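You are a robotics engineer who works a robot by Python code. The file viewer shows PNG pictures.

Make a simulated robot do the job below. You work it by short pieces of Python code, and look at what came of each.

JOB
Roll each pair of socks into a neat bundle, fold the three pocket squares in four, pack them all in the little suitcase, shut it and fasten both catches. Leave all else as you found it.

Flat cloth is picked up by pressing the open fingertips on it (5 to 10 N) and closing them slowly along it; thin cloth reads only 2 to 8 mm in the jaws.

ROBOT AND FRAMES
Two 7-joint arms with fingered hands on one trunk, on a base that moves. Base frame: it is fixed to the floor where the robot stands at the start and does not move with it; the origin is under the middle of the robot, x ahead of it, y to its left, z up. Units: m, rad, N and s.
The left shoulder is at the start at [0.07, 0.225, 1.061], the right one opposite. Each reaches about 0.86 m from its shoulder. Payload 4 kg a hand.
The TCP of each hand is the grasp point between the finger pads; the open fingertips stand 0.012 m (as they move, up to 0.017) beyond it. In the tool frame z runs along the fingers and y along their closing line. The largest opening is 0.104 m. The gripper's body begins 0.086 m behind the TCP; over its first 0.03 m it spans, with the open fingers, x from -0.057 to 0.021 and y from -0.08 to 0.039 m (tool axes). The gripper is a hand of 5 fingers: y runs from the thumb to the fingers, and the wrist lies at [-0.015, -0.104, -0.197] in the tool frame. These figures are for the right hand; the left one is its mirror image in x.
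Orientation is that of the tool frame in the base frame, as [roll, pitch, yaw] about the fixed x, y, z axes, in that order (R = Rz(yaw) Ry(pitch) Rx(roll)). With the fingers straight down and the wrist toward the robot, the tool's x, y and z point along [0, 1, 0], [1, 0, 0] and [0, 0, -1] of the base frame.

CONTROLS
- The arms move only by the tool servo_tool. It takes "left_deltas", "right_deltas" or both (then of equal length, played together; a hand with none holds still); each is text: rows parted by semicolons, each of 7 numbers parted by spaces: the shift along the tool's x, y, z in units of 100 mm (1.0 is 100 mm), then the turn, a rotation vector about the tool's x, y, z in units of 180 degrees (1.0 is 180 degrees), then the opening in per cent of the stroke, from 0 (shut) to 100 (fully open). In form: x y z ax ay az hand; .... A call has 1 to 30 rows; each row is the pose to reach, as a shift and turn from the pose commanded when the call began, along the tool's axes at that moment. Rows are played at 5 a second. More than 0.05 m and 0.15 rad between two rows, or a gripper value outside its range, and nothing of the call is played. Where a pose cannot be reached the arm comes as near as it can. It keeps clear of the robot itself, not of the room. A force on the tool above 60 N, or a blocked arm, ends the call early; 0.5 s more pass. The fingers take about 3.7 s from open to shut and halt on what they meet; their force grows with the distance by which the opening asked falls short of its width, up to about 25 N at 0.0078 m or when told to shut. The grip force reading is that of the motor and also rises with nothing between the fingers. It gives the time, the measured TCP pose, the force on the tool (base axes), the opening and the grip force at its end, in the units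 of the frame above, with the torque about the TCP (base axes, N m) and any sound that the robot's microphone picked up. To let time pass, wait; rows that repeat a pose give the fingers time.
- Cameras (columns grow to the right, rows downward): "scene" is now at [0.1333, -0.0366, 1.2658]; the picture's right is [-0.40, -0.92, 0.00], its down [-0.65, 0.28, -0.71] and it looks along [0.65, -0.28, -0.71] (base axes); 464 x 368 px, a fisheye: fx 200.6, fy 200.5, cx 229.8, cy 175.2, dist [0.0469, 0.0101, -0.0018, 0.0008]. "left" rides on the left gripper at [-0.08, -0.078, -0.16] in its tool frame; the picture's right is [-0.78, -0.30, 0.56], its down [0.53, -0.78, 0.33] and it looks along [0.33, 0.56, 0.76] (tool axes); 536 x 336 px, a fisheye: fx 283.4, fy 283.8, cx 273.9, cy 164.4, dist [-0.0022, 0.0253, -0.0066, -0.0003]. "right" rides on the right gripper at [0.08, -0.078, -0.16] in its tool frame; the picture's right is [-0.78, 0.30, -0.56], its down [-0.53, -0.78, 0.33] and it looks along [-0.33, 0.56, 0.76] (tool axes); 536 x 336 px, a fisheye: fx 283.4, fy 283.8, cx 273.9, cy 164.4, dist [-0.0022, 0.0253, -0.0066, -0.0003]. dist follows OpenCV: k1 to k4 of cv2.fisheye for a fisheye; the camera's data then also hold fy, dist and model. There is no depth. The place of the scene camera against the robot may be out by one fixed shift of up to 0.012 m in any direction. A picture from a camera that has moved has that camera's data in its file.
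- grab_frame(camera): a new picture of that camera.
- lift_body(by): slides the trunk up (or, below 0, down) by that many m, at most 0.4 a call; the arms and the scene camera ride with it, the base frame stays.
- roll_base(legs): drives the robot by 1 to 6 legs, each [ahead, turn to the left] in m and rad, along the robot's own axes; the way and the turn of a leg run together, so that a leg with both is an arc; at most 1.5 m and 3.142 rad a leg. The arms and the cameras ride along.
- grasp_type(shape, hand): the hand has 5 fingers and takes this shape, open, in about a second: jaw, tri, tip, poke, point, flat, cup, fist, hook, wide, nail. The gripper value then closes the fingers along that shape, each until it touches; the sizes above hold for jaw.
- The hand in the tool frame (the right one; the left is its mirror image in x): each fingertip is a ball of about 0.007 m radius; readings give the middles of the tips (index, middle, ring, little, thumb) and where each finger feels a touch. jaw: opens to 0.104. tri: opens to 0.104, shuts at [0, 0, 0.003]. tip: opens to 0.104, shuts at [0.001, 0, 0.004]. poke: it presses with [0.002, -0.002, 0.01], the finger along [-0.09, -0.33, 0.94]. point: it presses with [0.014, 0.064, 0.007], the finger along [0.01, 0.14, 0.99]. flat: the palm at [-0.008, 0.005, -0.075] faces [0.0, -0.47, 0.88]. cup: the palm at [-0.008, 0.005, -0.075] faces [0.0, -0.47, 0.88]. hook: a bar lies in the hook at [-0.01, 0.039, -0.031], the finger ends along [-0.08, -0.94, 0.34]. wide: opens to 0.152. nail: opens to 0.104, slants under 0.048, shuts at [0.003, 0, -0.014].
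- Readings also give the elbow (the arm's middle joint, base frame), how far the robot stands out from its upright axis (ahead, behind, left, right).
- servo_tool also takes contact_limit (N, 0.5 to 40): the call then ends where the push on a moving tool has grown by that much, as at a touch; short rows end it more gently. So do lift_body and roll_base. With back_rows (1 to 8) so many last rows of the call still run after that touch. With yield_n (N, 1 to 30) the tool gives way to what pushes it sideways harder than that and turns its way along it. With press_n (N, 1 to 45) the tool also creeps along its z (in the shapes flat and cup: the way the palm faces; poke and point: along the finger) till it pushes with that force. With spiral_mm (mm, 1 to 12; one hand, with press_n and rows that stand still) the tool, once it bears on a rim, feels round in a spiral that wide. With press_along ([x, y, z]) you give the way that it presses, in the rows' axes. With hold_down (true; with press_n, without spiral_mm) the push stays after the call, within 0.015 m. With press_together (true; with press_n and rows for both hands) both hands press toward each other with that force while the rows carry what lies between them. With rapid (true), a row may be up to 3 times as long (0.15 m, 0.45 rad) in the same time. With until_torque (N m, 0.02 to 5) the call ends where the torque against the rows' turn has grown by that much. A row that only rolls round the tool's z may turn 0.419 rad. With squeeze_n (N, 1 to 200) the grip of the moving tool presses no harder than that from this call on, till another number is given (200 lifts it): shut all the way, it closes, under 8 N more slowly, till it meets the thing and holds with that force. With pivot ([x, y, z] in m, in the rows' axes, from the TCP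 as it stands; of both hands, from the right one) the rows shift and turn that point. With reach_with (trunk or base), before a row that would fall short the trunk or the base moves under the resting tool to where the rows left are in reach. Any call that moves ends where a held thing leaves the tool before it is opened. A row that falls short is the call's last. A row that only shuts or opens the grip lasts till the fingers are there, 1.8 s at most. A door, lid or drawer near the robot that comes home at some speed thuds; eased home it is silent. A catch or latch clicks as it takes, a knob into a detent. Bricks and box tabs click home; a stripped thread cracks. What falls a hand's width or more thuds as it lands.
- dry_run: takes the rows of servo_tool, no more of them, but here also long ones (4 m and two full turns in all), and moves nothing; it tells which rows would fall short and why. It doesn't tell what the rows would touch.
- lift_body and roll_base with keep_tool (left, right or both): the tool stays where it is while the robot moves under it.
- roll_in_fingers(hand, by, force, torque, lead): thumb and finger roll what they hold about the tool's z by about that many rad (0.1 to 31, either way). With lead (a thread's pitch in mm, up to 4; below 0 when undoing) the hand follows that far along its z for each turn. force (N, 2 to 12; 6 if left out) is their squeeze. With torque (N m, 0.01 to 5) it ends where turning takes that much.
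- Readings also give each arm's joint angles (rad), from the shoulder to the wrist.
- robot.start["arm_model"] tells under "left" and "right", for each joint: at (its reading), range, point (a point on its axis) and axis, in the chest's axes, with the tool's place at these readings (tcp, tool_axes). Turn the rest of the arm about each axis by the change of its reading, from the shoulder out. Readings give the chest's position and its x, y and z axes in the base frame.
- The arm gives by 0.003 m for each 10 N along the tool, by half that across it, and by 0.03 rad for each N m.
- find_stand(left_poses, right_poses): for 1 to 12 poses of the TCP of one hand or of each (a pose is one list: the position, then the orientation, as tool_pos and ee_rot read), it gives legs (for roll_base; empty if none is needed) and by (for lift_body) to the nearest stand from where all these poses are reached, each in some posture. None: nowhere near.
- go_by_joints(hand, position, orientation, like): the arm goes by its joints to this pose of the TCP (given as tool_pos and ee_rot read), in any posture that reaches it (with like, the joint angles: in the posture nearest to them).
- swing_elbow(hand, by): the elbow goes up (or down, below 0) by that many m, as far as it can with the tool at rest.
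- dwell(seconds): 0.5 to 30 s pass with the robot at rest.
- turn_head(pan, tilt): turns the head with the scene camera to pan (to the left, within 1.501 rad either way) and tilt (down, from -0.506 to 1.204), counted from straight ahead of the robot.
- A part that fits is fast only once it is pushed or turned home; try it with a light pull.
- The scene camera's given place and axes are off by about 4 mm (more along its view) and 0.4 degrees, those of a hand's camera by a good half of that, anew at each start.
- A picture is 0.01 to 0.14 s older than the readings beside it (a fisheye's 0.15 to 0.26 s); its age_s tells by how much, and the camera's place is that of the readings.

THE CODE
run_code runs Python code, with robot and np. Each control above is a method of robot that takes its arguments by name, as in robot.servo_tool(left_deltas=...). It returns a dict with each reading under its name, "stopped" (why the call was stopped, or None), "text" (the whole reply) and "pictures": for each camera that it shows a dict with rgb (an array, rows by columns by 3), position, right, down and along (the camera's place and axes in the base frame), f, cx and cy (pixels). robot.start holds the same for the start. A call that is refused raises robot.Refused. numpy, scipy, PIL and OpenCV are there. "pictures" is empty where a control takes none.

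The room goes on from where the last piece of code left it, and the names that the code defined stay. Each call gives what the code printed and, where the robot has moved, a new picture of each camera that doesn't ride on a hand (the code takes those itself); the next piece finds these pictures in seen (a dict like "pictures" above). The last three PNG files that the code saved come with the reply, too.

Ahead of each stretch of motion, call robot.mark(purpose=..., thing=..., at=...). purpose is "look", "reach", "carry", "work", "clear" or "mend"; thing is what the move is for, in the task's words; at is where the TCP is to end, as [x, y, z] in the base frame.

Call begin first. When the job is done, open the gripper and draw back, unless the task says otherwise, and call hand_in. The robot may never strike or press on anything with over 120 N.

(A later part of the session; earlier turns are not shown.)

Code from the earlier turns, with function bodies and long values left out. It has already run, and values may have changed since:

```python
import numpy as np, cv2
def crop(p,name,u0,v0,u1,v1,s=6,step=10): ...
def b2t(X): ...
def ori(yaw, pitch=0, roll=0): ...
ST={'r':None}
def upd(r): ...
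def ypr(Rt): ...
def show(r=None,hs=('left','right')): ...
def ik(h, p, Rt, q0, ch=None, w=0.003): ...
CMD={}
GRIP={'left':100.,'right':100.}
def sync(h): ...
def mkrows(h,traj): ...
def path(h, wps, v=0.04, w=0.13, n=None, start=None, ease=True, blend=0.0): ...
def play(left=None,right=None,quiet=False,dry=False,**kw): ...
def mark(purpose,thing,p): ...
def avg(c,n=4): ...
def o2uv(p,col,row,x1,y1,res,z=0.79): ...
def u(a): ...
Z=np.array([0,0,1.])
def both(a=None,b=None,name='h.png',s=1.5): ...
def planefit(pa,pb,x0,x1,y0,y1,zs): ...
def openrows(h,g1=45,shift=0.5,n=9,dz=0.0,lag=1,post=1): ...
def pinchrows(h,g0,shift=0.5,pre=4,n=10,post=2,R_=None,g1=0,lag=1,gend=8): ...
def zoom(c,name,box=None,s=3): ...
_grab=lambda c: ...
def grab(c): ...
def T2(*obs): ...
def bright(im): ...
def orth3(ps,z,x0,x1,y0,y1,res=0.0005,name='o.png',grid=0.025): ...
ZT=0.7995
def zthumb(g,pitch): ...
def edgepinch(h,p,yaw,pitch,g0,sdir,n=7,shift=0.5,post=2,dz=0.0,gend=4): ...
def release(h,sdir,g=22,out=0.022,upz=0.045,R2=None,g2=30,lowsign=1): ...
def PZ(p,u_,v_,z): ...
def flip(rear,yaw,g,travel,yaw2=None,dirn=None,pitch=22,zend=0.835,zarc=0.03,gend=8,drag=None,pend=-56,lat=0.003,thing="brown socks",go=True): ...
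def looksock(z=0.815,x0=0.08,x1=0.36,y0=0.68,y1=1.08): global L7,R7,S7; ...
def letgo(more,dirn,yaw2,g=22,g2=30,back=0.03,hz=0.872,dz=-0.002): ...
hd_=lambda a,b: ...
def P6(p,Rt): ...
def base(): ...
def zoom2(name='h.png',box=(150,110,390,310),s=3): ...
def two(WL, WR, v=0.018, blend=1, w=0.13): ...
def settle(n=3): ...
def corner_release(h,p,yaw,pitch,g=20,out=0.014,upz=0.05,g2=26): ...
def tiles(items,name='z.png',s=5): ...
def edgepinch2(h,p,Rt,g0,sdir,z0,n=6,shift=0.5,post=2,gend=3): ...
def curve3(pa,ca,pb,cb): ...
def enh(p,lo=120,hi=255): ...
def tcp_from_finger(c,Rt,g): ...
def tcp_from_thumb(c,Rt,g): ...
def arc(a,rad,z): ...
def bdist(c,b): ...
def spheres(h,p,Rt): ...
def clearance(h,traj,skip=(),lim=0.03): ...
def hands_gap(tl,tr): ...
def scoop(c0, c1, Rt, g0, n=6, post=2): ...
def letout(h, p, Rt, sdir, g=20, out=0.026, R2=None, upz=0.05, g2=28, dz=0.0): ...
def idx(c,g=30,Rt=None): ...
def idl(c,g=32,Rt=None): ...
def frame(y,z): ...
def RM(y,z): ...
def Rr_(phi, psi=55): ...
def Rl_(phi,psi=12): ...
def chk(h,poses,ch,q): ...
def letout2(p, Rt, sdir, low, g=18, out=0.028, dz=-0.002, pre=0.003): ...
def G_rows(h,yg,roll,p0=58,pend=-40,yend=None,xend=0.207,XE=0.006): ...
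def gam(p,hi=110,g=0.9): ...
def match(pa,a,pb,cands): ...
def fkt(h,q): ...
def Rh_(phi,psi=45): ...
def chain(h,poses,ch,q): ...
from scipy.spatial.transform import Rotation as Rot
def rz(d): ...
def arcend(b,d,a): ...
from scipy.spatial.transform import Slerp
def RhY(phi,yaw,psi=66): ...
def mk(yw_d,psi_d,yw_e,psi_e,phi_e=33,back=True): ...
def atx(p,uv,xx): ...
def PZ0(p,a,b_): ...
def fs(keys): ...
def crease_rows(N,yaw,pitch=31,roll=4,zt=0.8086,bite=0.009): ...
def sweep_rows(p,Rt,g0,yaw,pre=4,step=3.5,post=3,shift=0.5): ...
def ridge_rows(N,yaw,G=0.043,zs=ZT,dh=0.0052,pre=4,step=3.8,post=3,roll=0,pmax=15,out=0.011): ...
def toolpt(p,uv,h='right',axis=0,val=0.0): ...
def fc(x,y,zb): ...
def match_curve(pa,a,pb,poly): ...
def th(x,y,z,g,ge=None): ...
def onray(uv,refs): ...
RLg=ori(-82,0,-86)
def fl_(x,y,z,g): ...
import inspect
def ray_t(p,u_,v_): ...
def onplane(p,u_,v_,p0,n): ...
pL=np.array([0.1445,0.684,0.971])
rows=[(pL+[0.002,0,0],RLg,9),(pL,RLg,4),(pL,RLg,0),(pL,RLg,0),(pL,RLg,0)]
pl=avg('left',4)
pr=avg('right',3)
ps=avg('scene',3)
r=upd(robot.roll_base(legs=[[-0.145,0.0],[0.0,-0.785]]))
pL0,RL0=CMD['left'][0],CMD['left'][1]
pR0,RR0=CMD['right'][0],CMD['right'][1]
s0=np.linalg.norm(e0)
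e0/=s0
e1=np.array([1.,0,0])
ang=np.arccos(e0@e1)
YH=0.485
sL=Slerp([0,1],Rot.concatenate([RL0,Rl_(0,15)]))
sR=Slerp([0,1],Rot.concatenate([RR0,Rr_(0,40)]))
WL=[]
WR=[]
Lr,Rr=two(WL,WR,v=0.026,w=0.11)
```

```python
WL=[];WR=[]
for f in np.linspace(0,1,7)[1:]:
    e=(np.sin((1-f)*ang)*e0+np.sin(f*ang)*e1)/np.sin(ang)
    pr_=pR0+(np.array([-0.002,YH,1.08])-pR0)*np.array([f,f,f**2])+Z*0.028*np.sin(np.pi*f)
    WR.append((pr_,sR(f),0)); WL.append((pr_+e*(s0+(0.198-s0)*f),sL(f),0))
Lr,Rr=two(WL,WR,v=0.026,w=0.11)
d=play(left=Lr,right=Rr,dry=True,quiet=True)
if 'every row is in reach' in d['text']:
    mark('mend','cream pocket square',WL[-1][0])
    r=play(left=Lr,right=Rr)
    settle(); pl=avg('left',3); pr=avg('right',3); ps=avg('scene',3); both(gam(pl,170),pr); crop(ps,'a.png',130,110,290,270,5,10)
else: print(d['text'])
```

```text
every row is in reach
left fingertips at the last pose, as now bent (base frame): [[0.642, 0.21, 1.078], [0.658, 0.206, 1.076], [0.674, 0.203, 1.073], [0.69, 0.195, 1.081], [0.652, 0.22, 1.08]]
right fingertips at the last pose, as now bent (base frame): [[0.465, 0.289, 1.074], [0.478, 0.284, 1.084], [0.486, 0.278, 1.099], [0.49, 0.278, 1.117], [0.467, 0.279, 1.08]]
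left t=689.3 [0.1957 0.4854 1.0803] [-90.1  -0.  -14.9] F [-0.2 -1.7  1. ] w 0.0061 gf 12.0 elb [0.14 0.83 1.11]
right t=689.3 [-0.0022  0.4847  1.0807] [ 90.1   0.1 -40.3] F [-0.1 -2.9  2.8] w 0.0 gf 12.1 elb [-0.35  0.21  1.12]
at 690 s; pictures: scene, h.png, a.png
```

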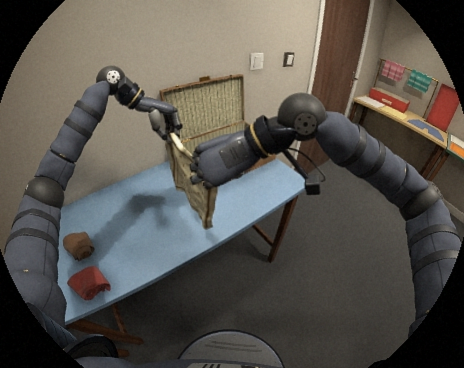

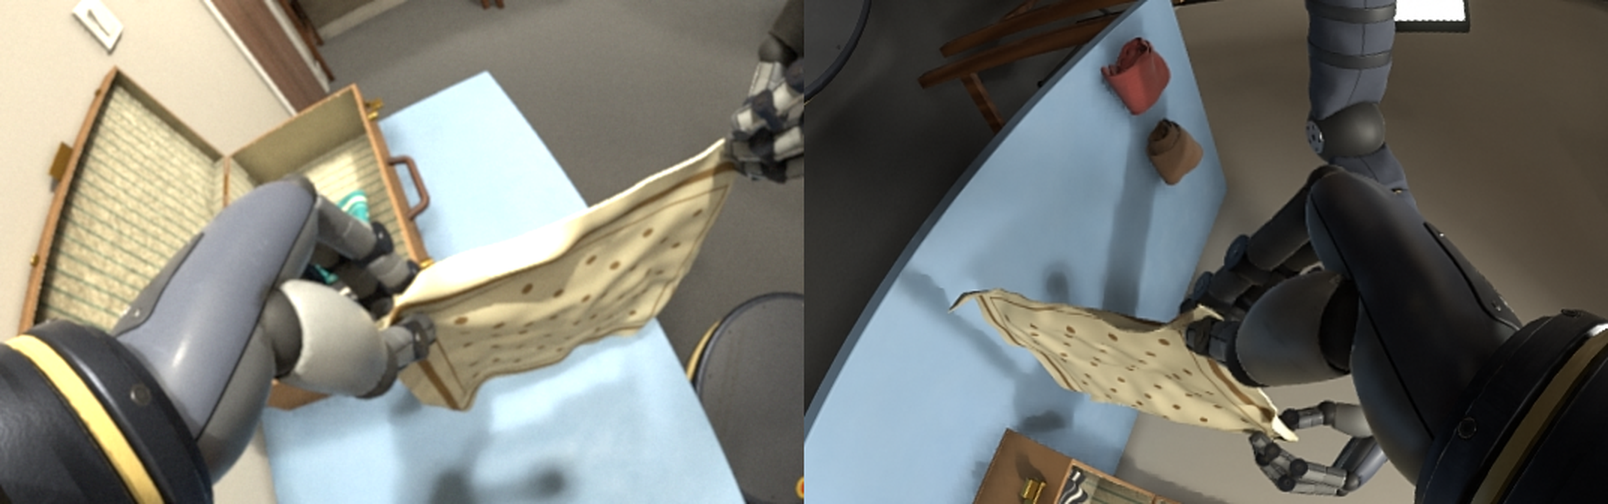

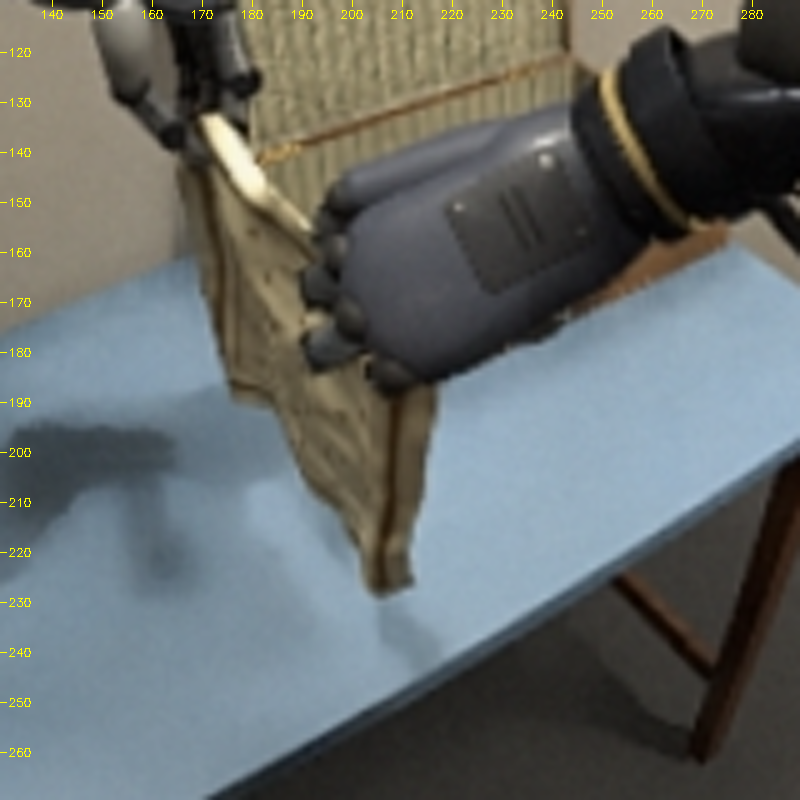

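```python
crop(gam(pl,200),'a.png',240,80,520,300,4,20); crop(pr,'b.png',80,170,350,320,4,20)
```

```text
at 690 s; pictures: a.png, b.png
```

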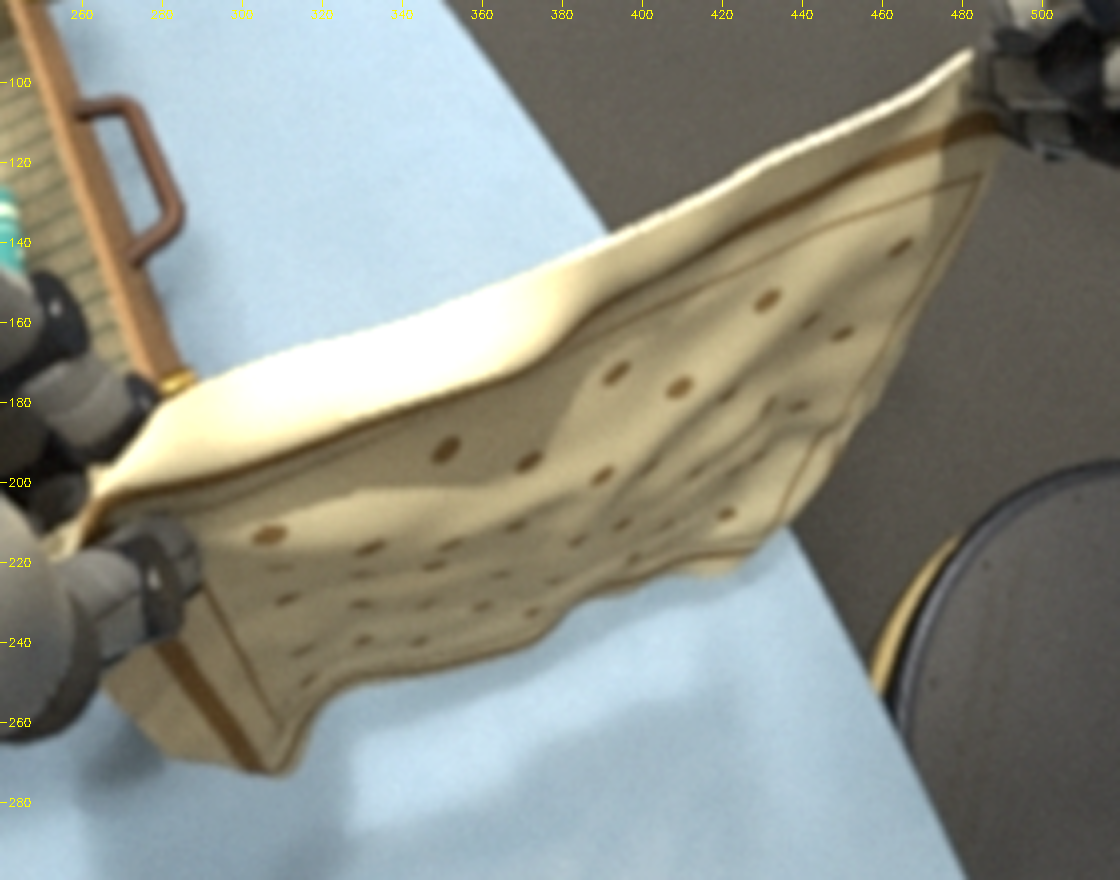

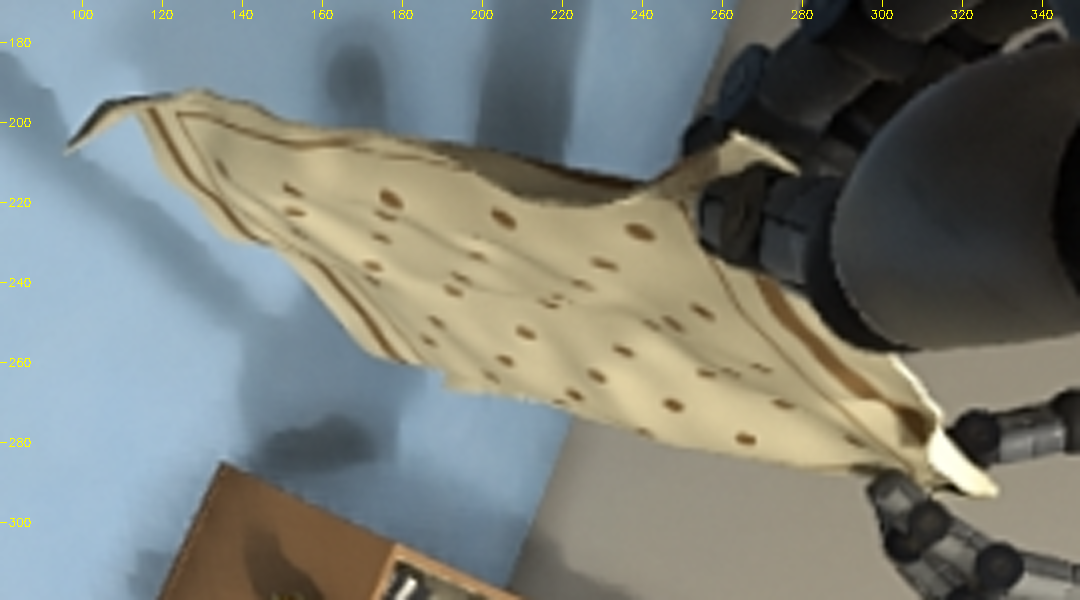

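```python
crop(ps,'a.png',160,170,225,235,13,5); crop(pr,'b.png',160,240,220,285,16,5); crop(gam(pl,200),'c.png',380,180,460,235,12,5)
for nm,(pic,a,b) in dict(nearTopThin=(pl,485,123),nearHemThinL=(pl,432,213),farHemThin=(pl,311,263),nearHemThinR=(pr,124,198),nearTip=(pr,96,208),nearTopThinR=(pr,248,217)).items():
    for yy in (0.475,0.485,0.495):
        print(nm,onplane(pic,a,b,(0,yy,0),np.array([0,1.,0])).round(3),end=' ')
    print()
```

```text
nearTopThin [-0.004  0.475  1.035] nearTopThin [0.014 0.485 1.06 ] nearTopThin [0.033 0.495 1.084] 
nearHemThinL [0.017 0.475 0.803] nearHemThinL [0.033 0.485 0.854] nearHemThinL [0.049 0.495 0.904] 
farHemThin [0.22  0.475 0.863] farHemThin [0.213 0.485 0.907] farHemThin [0.206 0.495 0.951] 
nearHemThinR [0.002 0.475 0.932] nearHemThinR [0.027 0.485 0.9  ] nearHemThinR [0.052 0.495 0.868] 
nearTip [0.067 0.475 0.802] nearTip [0.102 0.485 0.751] nearTip [0.136 0.495 0.7  ] 
nearTopThinR [-0.016  0.475  1.073] nearTopThinR [0.006 0.485 1.062] nearTopThinR [0.028 0.495 1.05 ]
at 690 s; pictures: a.png, b.png, c.png
```

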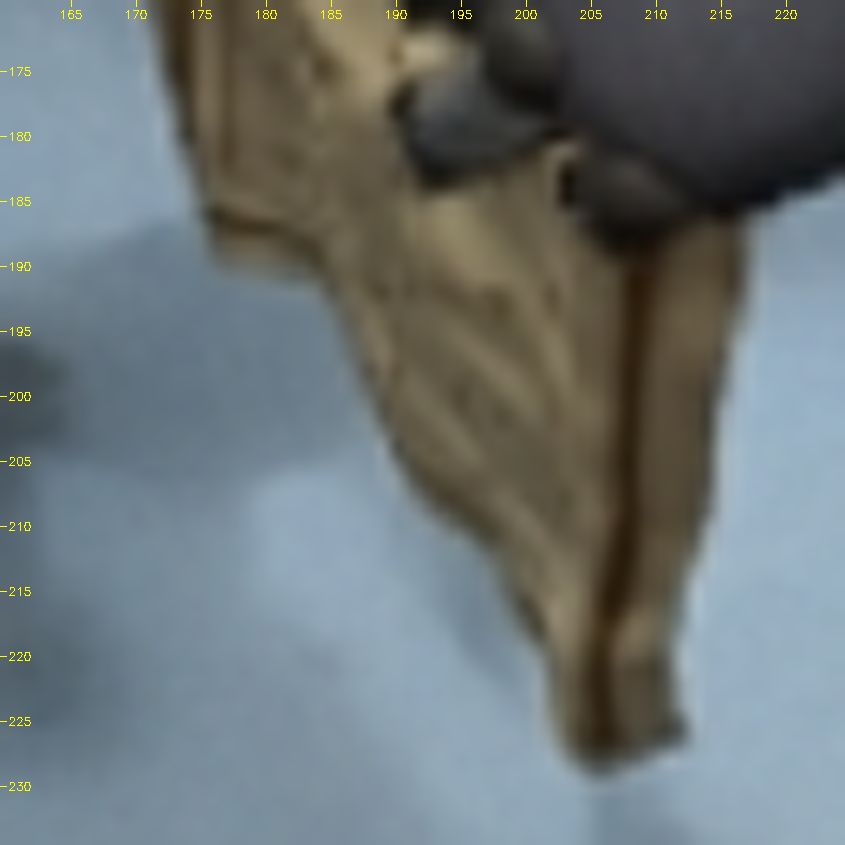

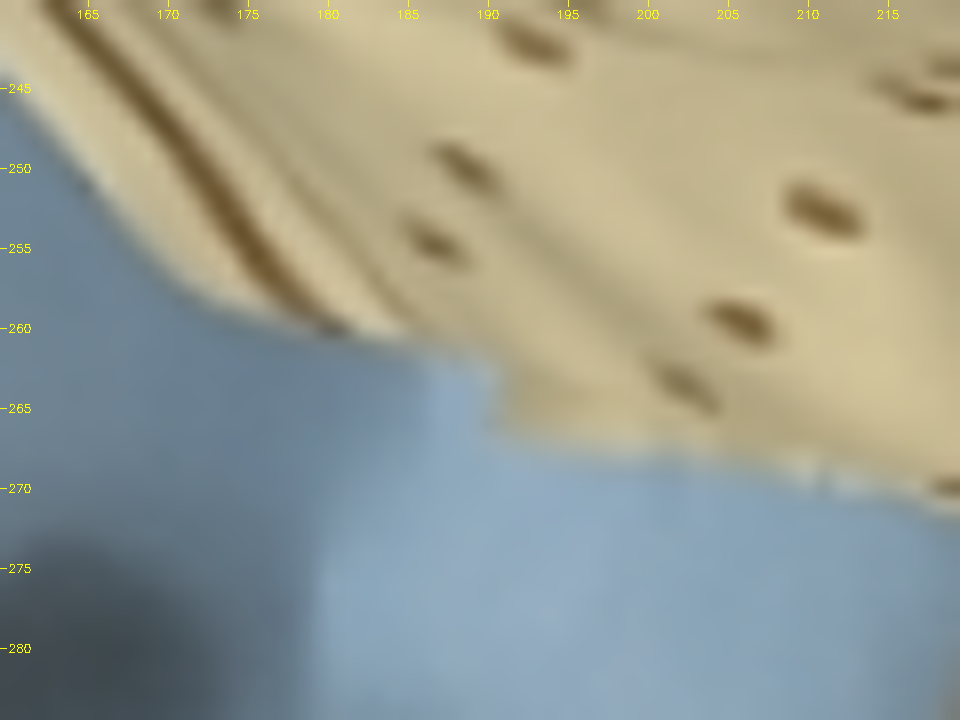

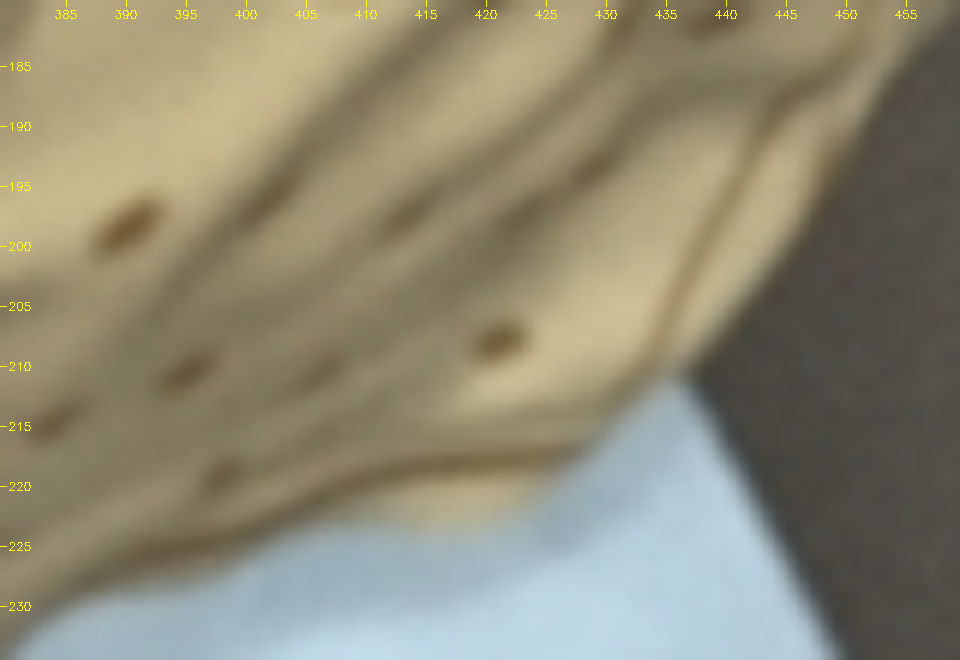

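```python
dy=0.022
pts=[(0.470,0.250,0),(0.480,0.232,-2),(0.499,0.215,-5),(0.549,0.188,-8),(0.615,0.149,-10),(0.662,0.106,-10)]
dl=[(0,-0.011),(0,-0.011),(-0.001,-0.011),(-0.004,-0.010),(-0.007,-0.008),(-0.008,-0.007)]
WR=[(np.array([-0.008,y+dy,ZT+h]),Rr_(ph,40),0) for y,h,ph in pts]
WL=[(np.array([0.193,y+dy+a,ZT+h+b]),Rl_(ph,15),0) for (y,h,ph),(a,b) in zip(pts,dl)]
Lr,Rr=two(WL,WR,v=0.016)
d=play(left=Lr,right=Rr,dry=True,quiet=True)
if 'every row is in reach' in d['text']:
    mark('work','cream pocket square',WR[-1][0])
    r=play(left=Lr,right=Rr)
    settle(); pl=avg('left',3); pr=avg('right',3); ps=avg('scene',3); both(gam(pl,200),pr); orth3([ps,pr,pl],ZT+0.003,-0.05,0.28,0.44,0.72)
else: print(d['text'])
```

```text
every row is in reach
left fingertips at the last pose, as now bent (base frame): [[0.706, 0.39, 0.899], [0.722, 0.385, 0.896], [0.738, 0.382, 0.892], [0.754, 0.376, 0.901], [0.716, 0.4, 0.899]]
right fingertips at the last pose, as now bent (base frame): [[0.529, 0.477, 0.899], [0.541, 0.474, 0.91], [0.551, 0.47, 0.924], [0.556, 0.472, 0.942], [0.531, 0.467, 0.906]]
left t=694.4 [0.1929 0.6764 0.8992] [-89.8   9.9 -15.3] F [ 1.2 -2.2  0.3] w 0.0061 gf 11.9 elb [0.06 1.05 1.1 ]
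right t=694.4 [-0.0083  0.6841  0.906 ] [ 90.1  -9.9 -40.2] F [ 1.4 -3.8  2.9] w 0.0 gf 12.7 elb [-0.23  0.32  1.06]
at 695 s; pictures: scene, h.png, o.png
```

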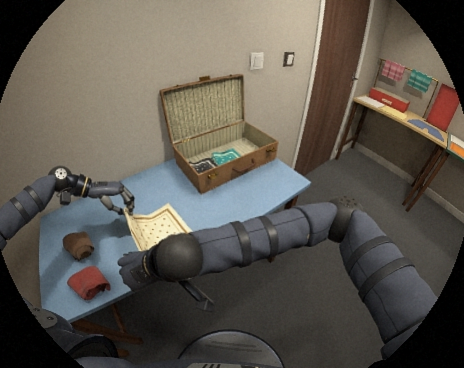

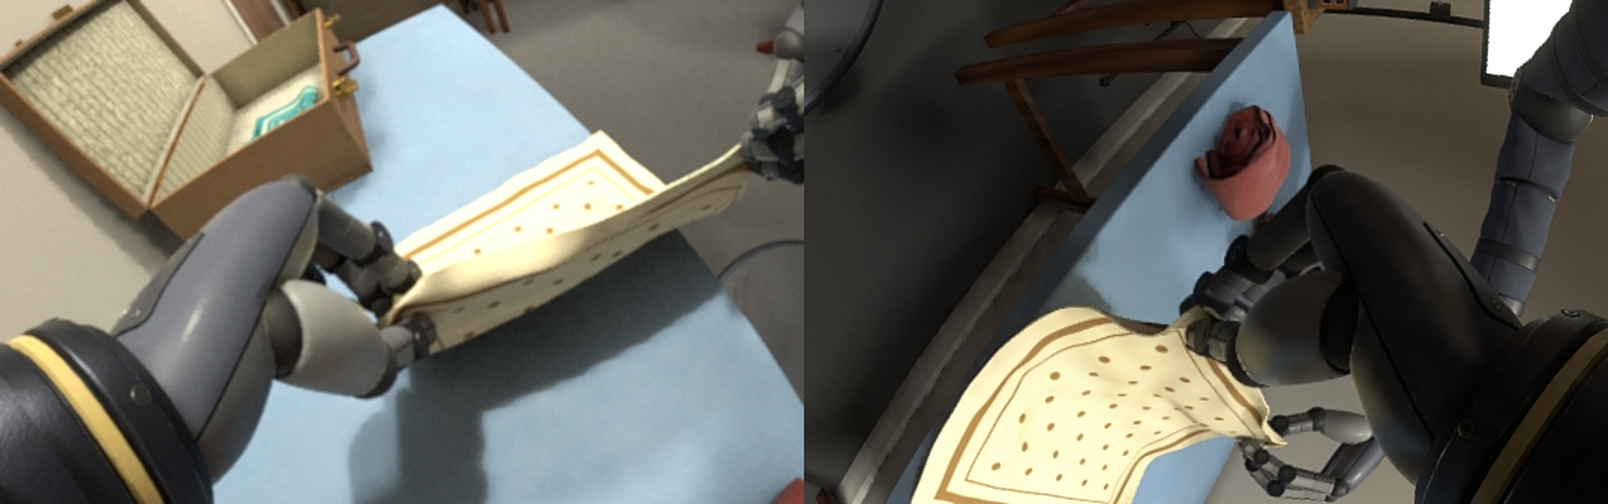

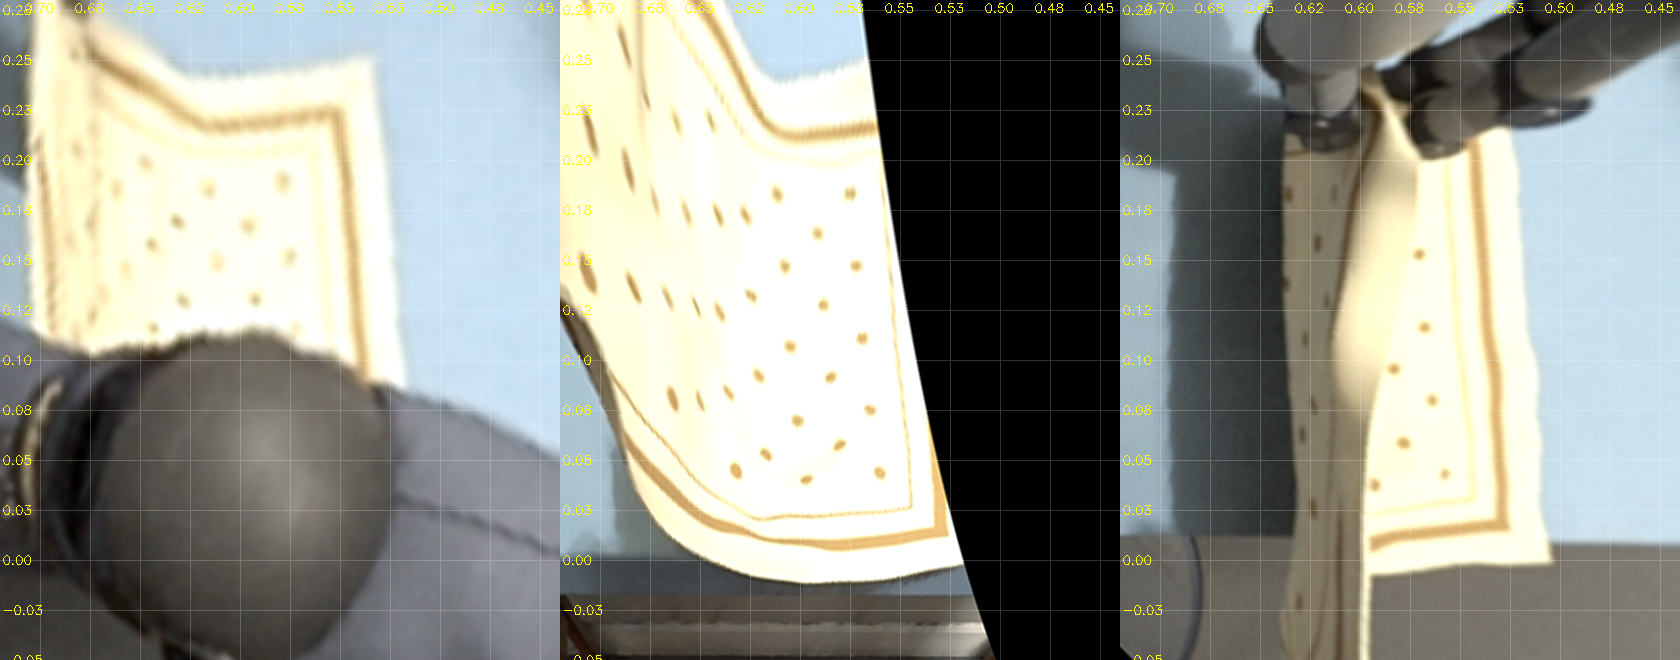

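```python
A_=u(4.8); B_=u(94.8); Q=rz(4.8)
eR=np.array([-0.002,0.504,0])+0.022*A_+0.016*B_; eL=np.array([0.247,0.525,0])-0.030*A_+0.030*B_
print(eR,eL,np.linalg.norm(eR-eL))
fb=[(0.125,0.096,0),(0.08,0.071,14),(0.04,0.046,27),(0,0.0225,33)]
WR=[(eR+B_*s+Z*(ZT+h),Q*Rr_(ph,40),0) for s,h,ph in fb]
WL=[(eL+B_*(s-k*0.012)+Z*(ZT+h-k*0.006),Q*Rl_(ph*0.72,15),0) for (s,h,ph),k in zip(fb,(1,0.6,0.3,0))]
Lr,Rr=two(WL,WR,v=0.016)
d=play(left=Lr,right=Rr,dry=True,quiet=True)
print(clearance('left',Lr),clearance('right',Rr))
print(d['text'][:300])
```

```text
[0.018584  0.5217848 0.       ] [0.21459488 0.55238445 0.        ] 0.19838499032074694
every row is in reach
left fingertips at the last pose, as now bent (base frame): [[0.684, 0.268, 0.816], [0.701, 0.266, 0.815], [0.717, 0.266, 0.813], [0.733, 0.256, 0.82], [0.693, 0.277, 0.824]]
right fingertips at the last pose, as now bent (base frame): [[0.498, 0.32, 0.819], [0.509, 0.31, 0.828], [0.516, 0.298, 0.838], [0.517, 0.287, 0.854], [0.501, 0.308, 0.819]]
left clear {}
right clear {}
{} {}
every row is in reach
left fingertips at the last pose, as now bent (base frame): [[0.684, 0.268, 0.816], [0.701, 0.266, 0.815], [0.717, 0.266, 0.813], [0.733, 0.256, 0.82], [0.693, 0.277, 0.824]]
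right fingertips at the last pose, as now bent (base frame): [[0.498, 0.32, 0.819], [0.509, 0.31, 0.828
at 695 s; pictures: scene
```

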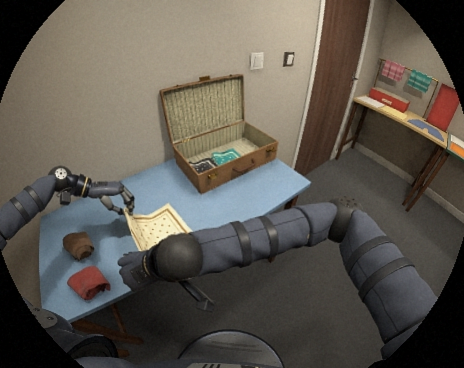

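```python
mark('work','cream pocket square',WR[-1][0])
r=play(left=Lr,right=Rr)
settle(); pl=avg('left',3); pr=avg('right',3); ps=avg('scene',3); both(gam(pl,230),pr); orth3([ps,pr,pl],ZT+0.006,-0.05,0.28,0.46,0.70)
```

```text
left t=697.8 [0.2144 0.5527 0.822 ] [-85.1 -23.9 -14.7] F [ 1.8 -0.8  0.8] w 0.0061 gf 12.1 elb [0.12 0.84 1.02]
right t=697.8 [0.0181 0.5219 0.8227] [ 95.   33.  -39.9] F [ 0.9 -2.7  3.4] w 0.0 gf 11.7 elb [-0.39  0.28  0.93]
at 698 s; pictures: scene, h.png, o.png
```

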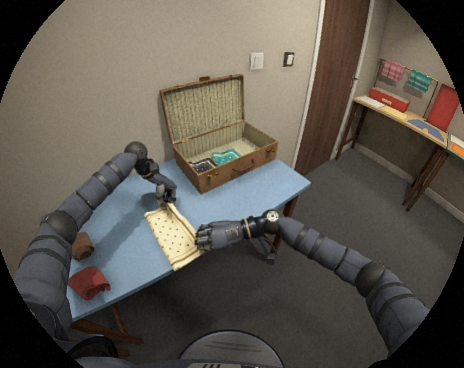

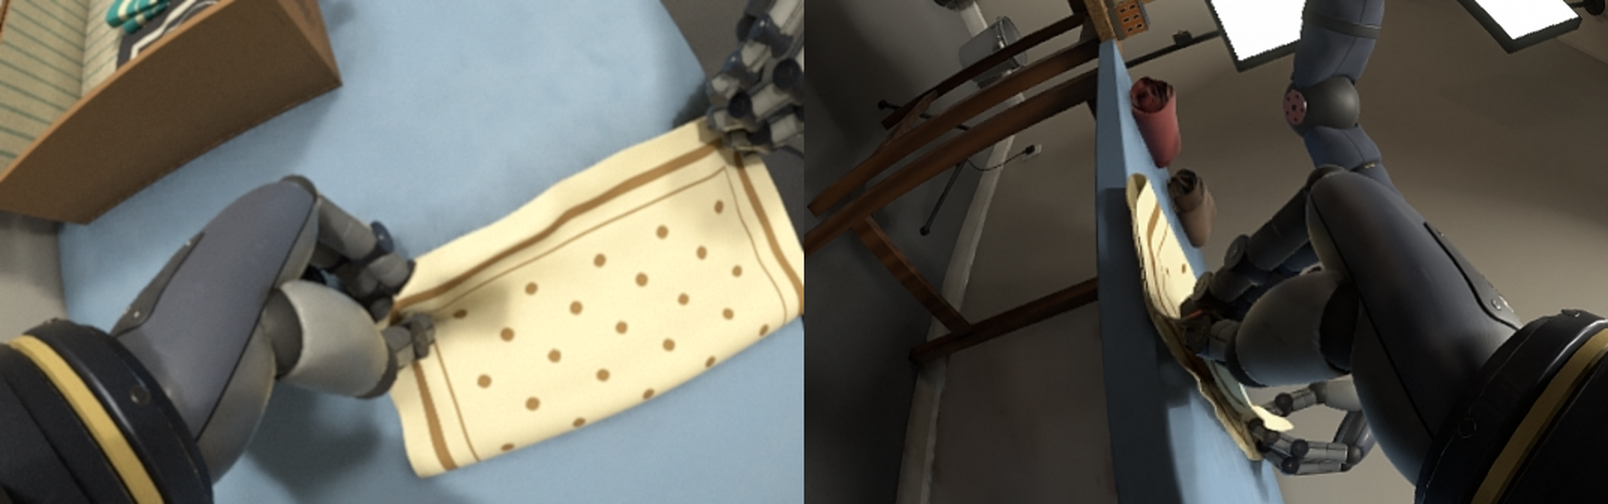

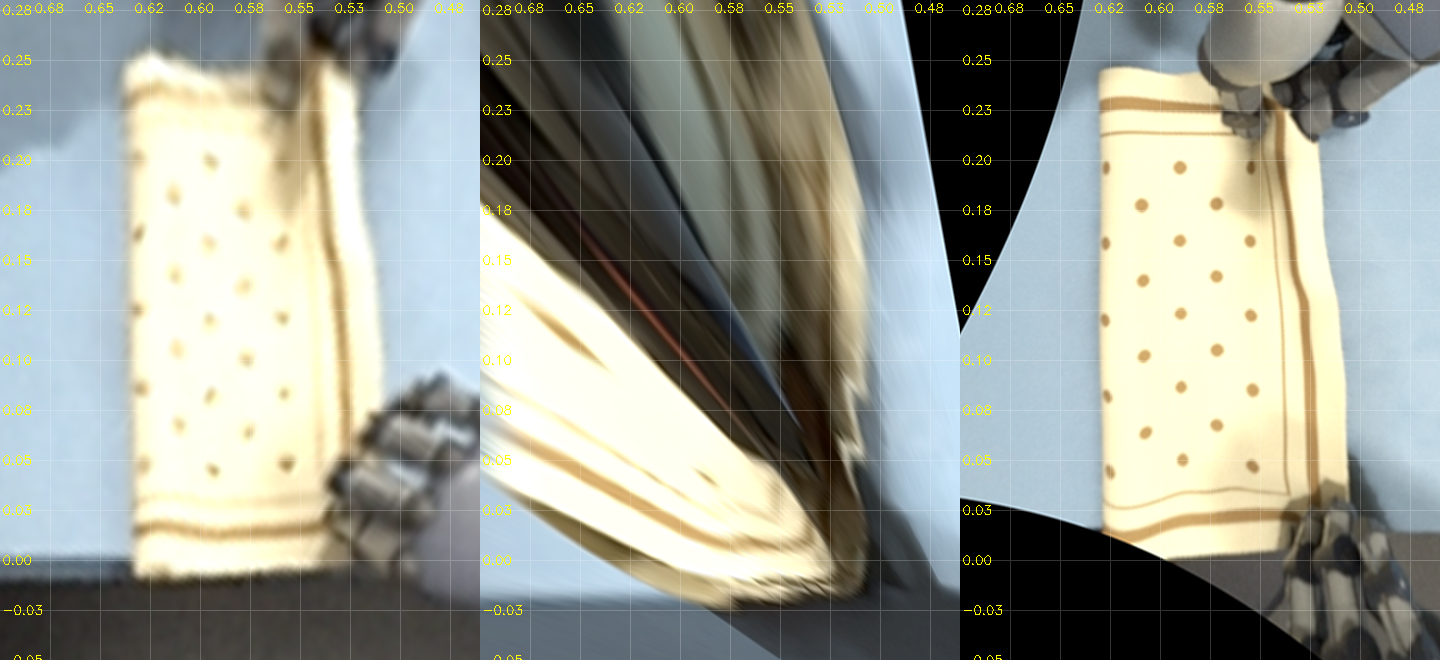

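```python
pL,RL=CMD['left'][0],CMD['left'][1]; pR,RR=CMD['right'][0],CMD['right'][1]
tl=letout2(pL,RL,-50,'finger',g=18,out=0.034); tr=letout2(pR,RR,-88,'thumb')
tl2=[(tl[-1][0]+u(-50)*0.008+Z*0.012,RL,20),(tl[-1][0]+u(-50)*0.010+Z*0.035,RL,22),(tl[-1][0]+u(-50)*0.008+Z*0.065,RL,24)]
tr2=[(tr[-1][0]+u(-110)*0.012+Z*0.006,RR,22),(tr[-1][0]+u(-125)*0.032+Z*0.016,RR,26),(tr[-1][0]+u(-135)*0.06+Z*0.028,RR,30)]
d=play(left=tl+tl2,right=tr+tr2,dry=True,quiet=True)
print(clearance('left',tl+tl2),clearance('right',tr+tr2))
if 'every row is in reach' in d['text']:
    mark('clear','cream pocket square',tr2[-1][0])
    r=play(left=tl+tl2,right=tr+tr2)
    settle(); pl=avg('left',3); pr=avg('right',3); ps=avg('scene',3); both(gam(pl,230),pr); orth3([ps,pl],ZT+0.004,-0.05,0.28,0.46,0.70)
```

```text
every row is in reach
left fingertips at the last pose, as now bent (base frame): [[0.701, 0.233, 0.883], [0.719, 0.232, 0.882], [0.735, 0.231, 0.88], [0.751, 0.221, 0.887], [0.71, 0.242, 0.891]]
right fingertips at the last pose, as now bent (base frame): [[0.436, 0.273, 0.85], [0.447, 0.262, 0.858], [0.454, 0.251, 0.869], [0.455, 0.241, 0.885], [0.438, 0.261, 0.849]]
left clear {}
right clear {}
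{} {}
left t=700.8 [0.2417 0.5262 0.8899] [-85.2 -23.9 -14.8] F [ 2.7 -1.7  0.9] w 0.0253 gf 0.1 elb [0.13 0.8  1.05]
right t=700.8 [-0.0237  0.4557  0.8533] [ 94.9  32.9 -39.8] F [ 0.8 -3.2  3. ] w 0.0312 gf 0.0 elb [-0.43  0.25  0.95]
at 701 s; pictures: scene, h.png, o.png
```

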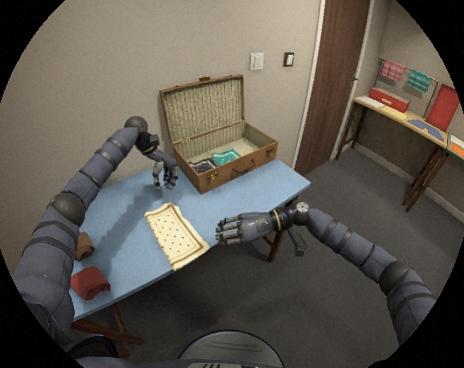

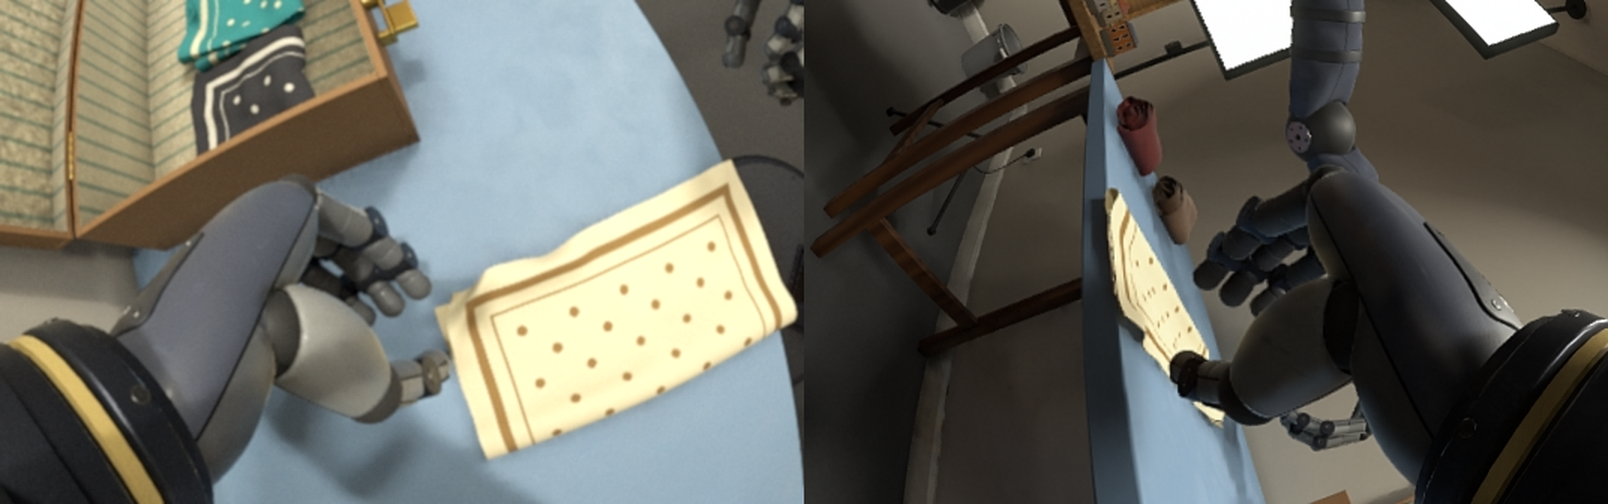

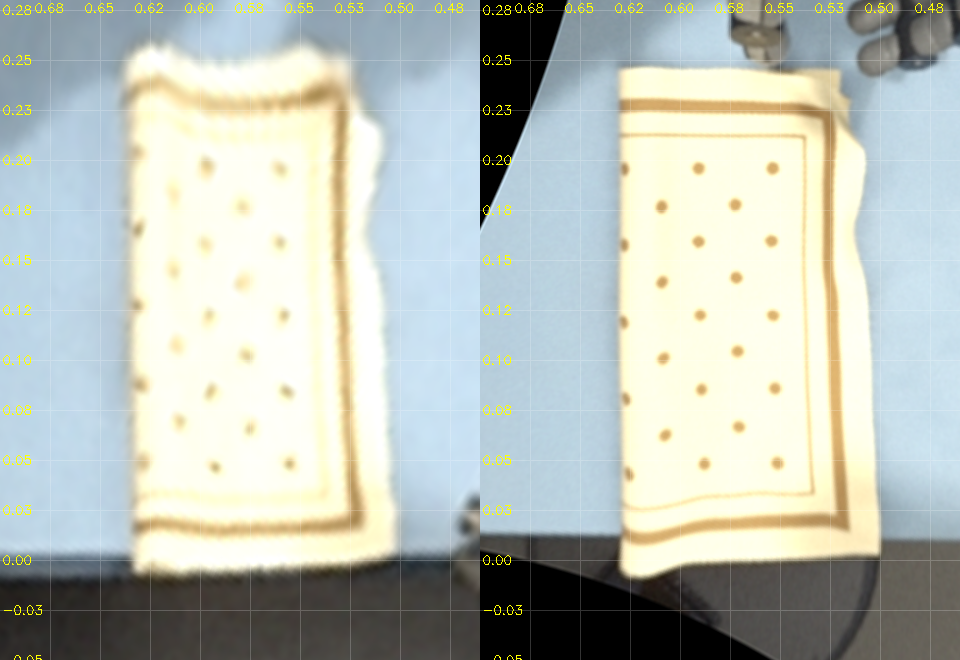

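```python
crop(gam(pl,255,1.6),'a.png',275,165,355,245,11,10); crop(pr,'b.png',190,115,300,300,5,10); crop(gam(ps,255,1.4),'c.png',135,190,220,280,10,10)
```

```text
at 701 s; pictures: a.png, b.png, c.png
```

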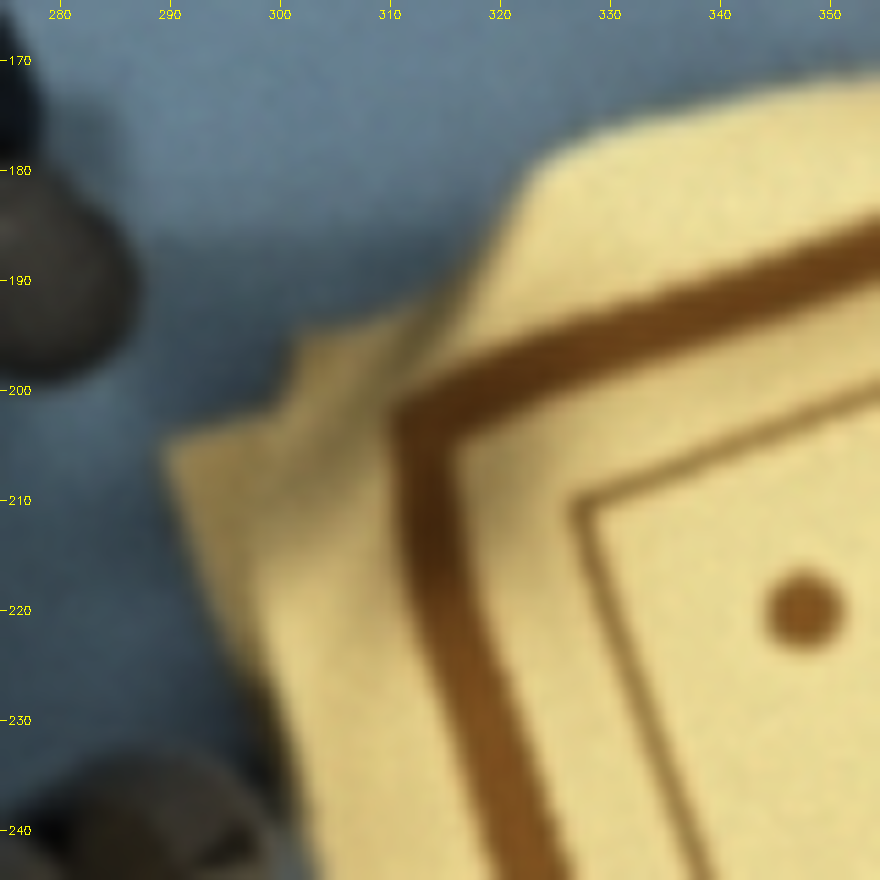

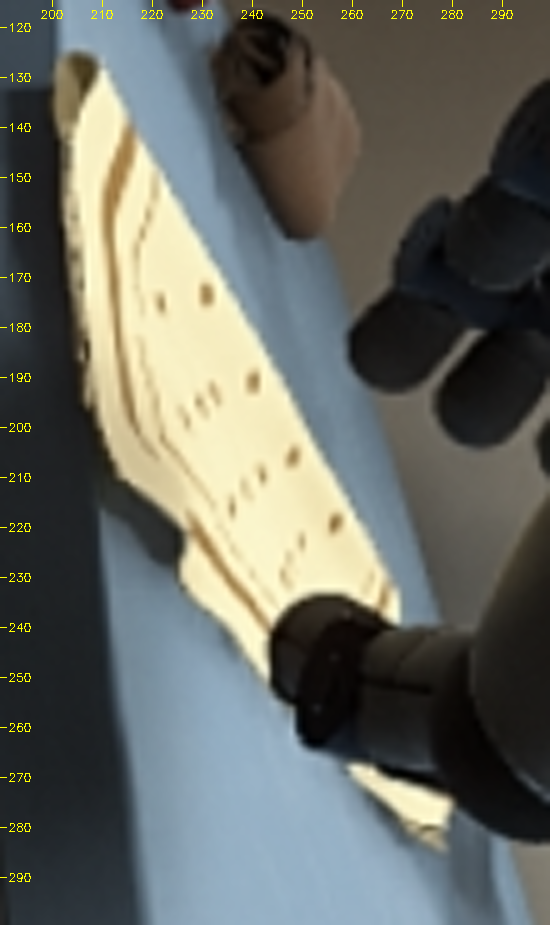

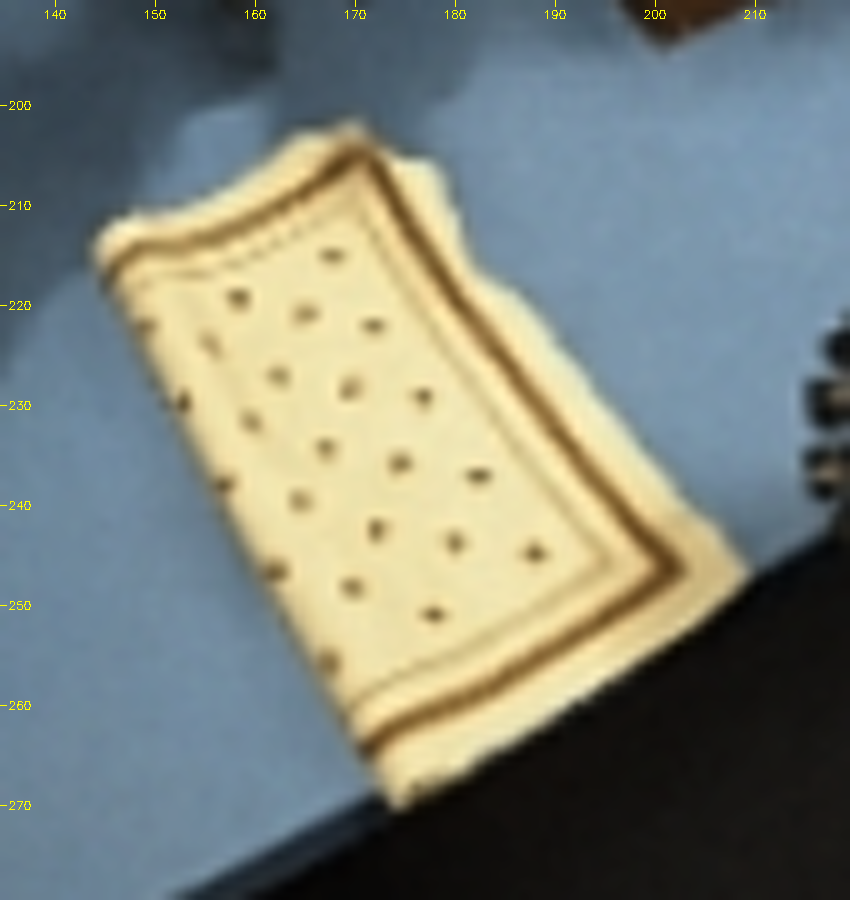

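```python
bx,by,bh=base(); TURN=np.radians(3)-bh; print(np.degrees(TURN))
def preturn(p,Rt,turn=TURN):
    q=rz(-np.degrees(turn)); c=np.array([bx,by,0]); return c+q.apply(np.array(p)-c), q*Rt
Rg2=ori(0,58,18)
pT=tcp_from_thumb((-0.050,0.568,0.785),Rg2,40); print(pT)
pp,Rp=preturn(pT,Rg2); print(pp,ypr(Rp))
pR,RR=CMD['right'][0],CMD['right'][1]
print(np.degrees((RR.inv()*Rp).magnitude()))
tr=path('right',[(pp,Rp,40)],v=0.03,w=0.135)
pl_,Rl0=preturn((0.16,0.93,1.02),ori(-60,0,-10)); print(pl_,ypr(Rl0))
tl=path('left',[(pl_,Rl0,60)],n=len(tr))
print(len(tr),len(tl))
d=play(left=tl,right=tr,dry=True,quiet=True); print(clearance('left',tl),clearance('right',tr)); hands_gap(tl,tr)
```

```text
45.685355737246326
[-0.03715795  0.56707295  0.81093573]
[-0.25372158  0.35901485  0.81093573] [-45.7  58.   18. ]
104.22970946318617
[0.14369207 0.47148571 1.02      ] [-105.7   -0.   -10. ]
15 15
every row is in reach
left fingertips at the last pose, as now bent (base frame): [[0.581, 0.21, 1.017], [0.595, 0.201, 1.015], [0.608, 0.191, 1.015], [0.621, 0.178, 1.025], [0.61, 0.24, 1.017]]
right fingertips at the last pose, as now bent (base frame): [[0.198, 0.245, 0.83], [0.185, 0.234, 0.827], [0.17, 0.226, 0.826], [0.152, 0.223, 0.831], [0.183, 0.264, 0.79]]
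left clear {}
right clear {}
{} {}
gap (np.float64(0.224), 'tcp', 'tcp', 0)
at 701 s; pictures: scene
```

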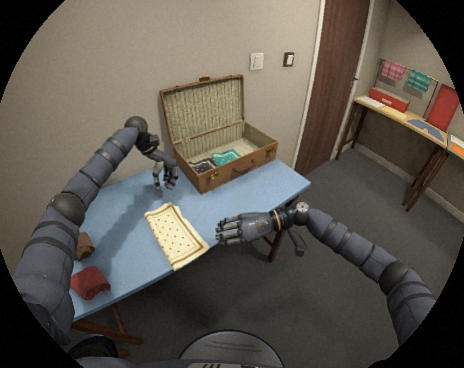

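```python
mark('reach','cream pocket square',pT)
r=play(left=tl,right=tr)
el=b2t(ST['r']['left_elbow']) if 'left_elbow' in ST['r'] else None; print(el)
if el is not None and el[2]>=0.99:
    r=upd(robot.roll_base(legs=[[0.0,float(TURN)]])); sync('left'); sync('right'); show(); print(base(),r['stopped'])
    settle(); pl=avg('left',3); pr=avg('right',3); ps=avg('scene',3); both(gam(pl,230),pr); orth3([ps,pr],ZT+0.004,-0.05,0.28,0.46,0.70)
```

```text
left t=704.9 [0.1434 0.4716 1.0201] [-105.7   -0.2  -10.1] F [ 0.3 -0.4  0.9] w 0.0606 gf 0.1 elb [0.13 0.82 1.06]
right t=704.9 [-0.253   0.3587  0.8111] [-45.8  58.1  18.2] F [-0.8 -4.8  2.9] w 0.0407 gf 0.1 elb [-0.66  0.67  0.91]
[0.13264229 0.81598469 1.062     ]
left t=707.5 [0.162  0.9165 1.0207] [-61.2  -0.2 -10.1] F [1.5 0.2 0. ] w 0.0606 gf 0.1 elb [-0.09  1.15  1.06]
right t=707.5 [-0.042   0.5583  0.8109] [-1.3 58.1 18.2] F [ 2.8 -2.8  2.4] w 0.0407 gf 0.1 elb [-0.55  0.5   0.91]
[-0.3932  0.7158  0.03  ] None
at 707 s; pictures: scene, h.png, o.png
```

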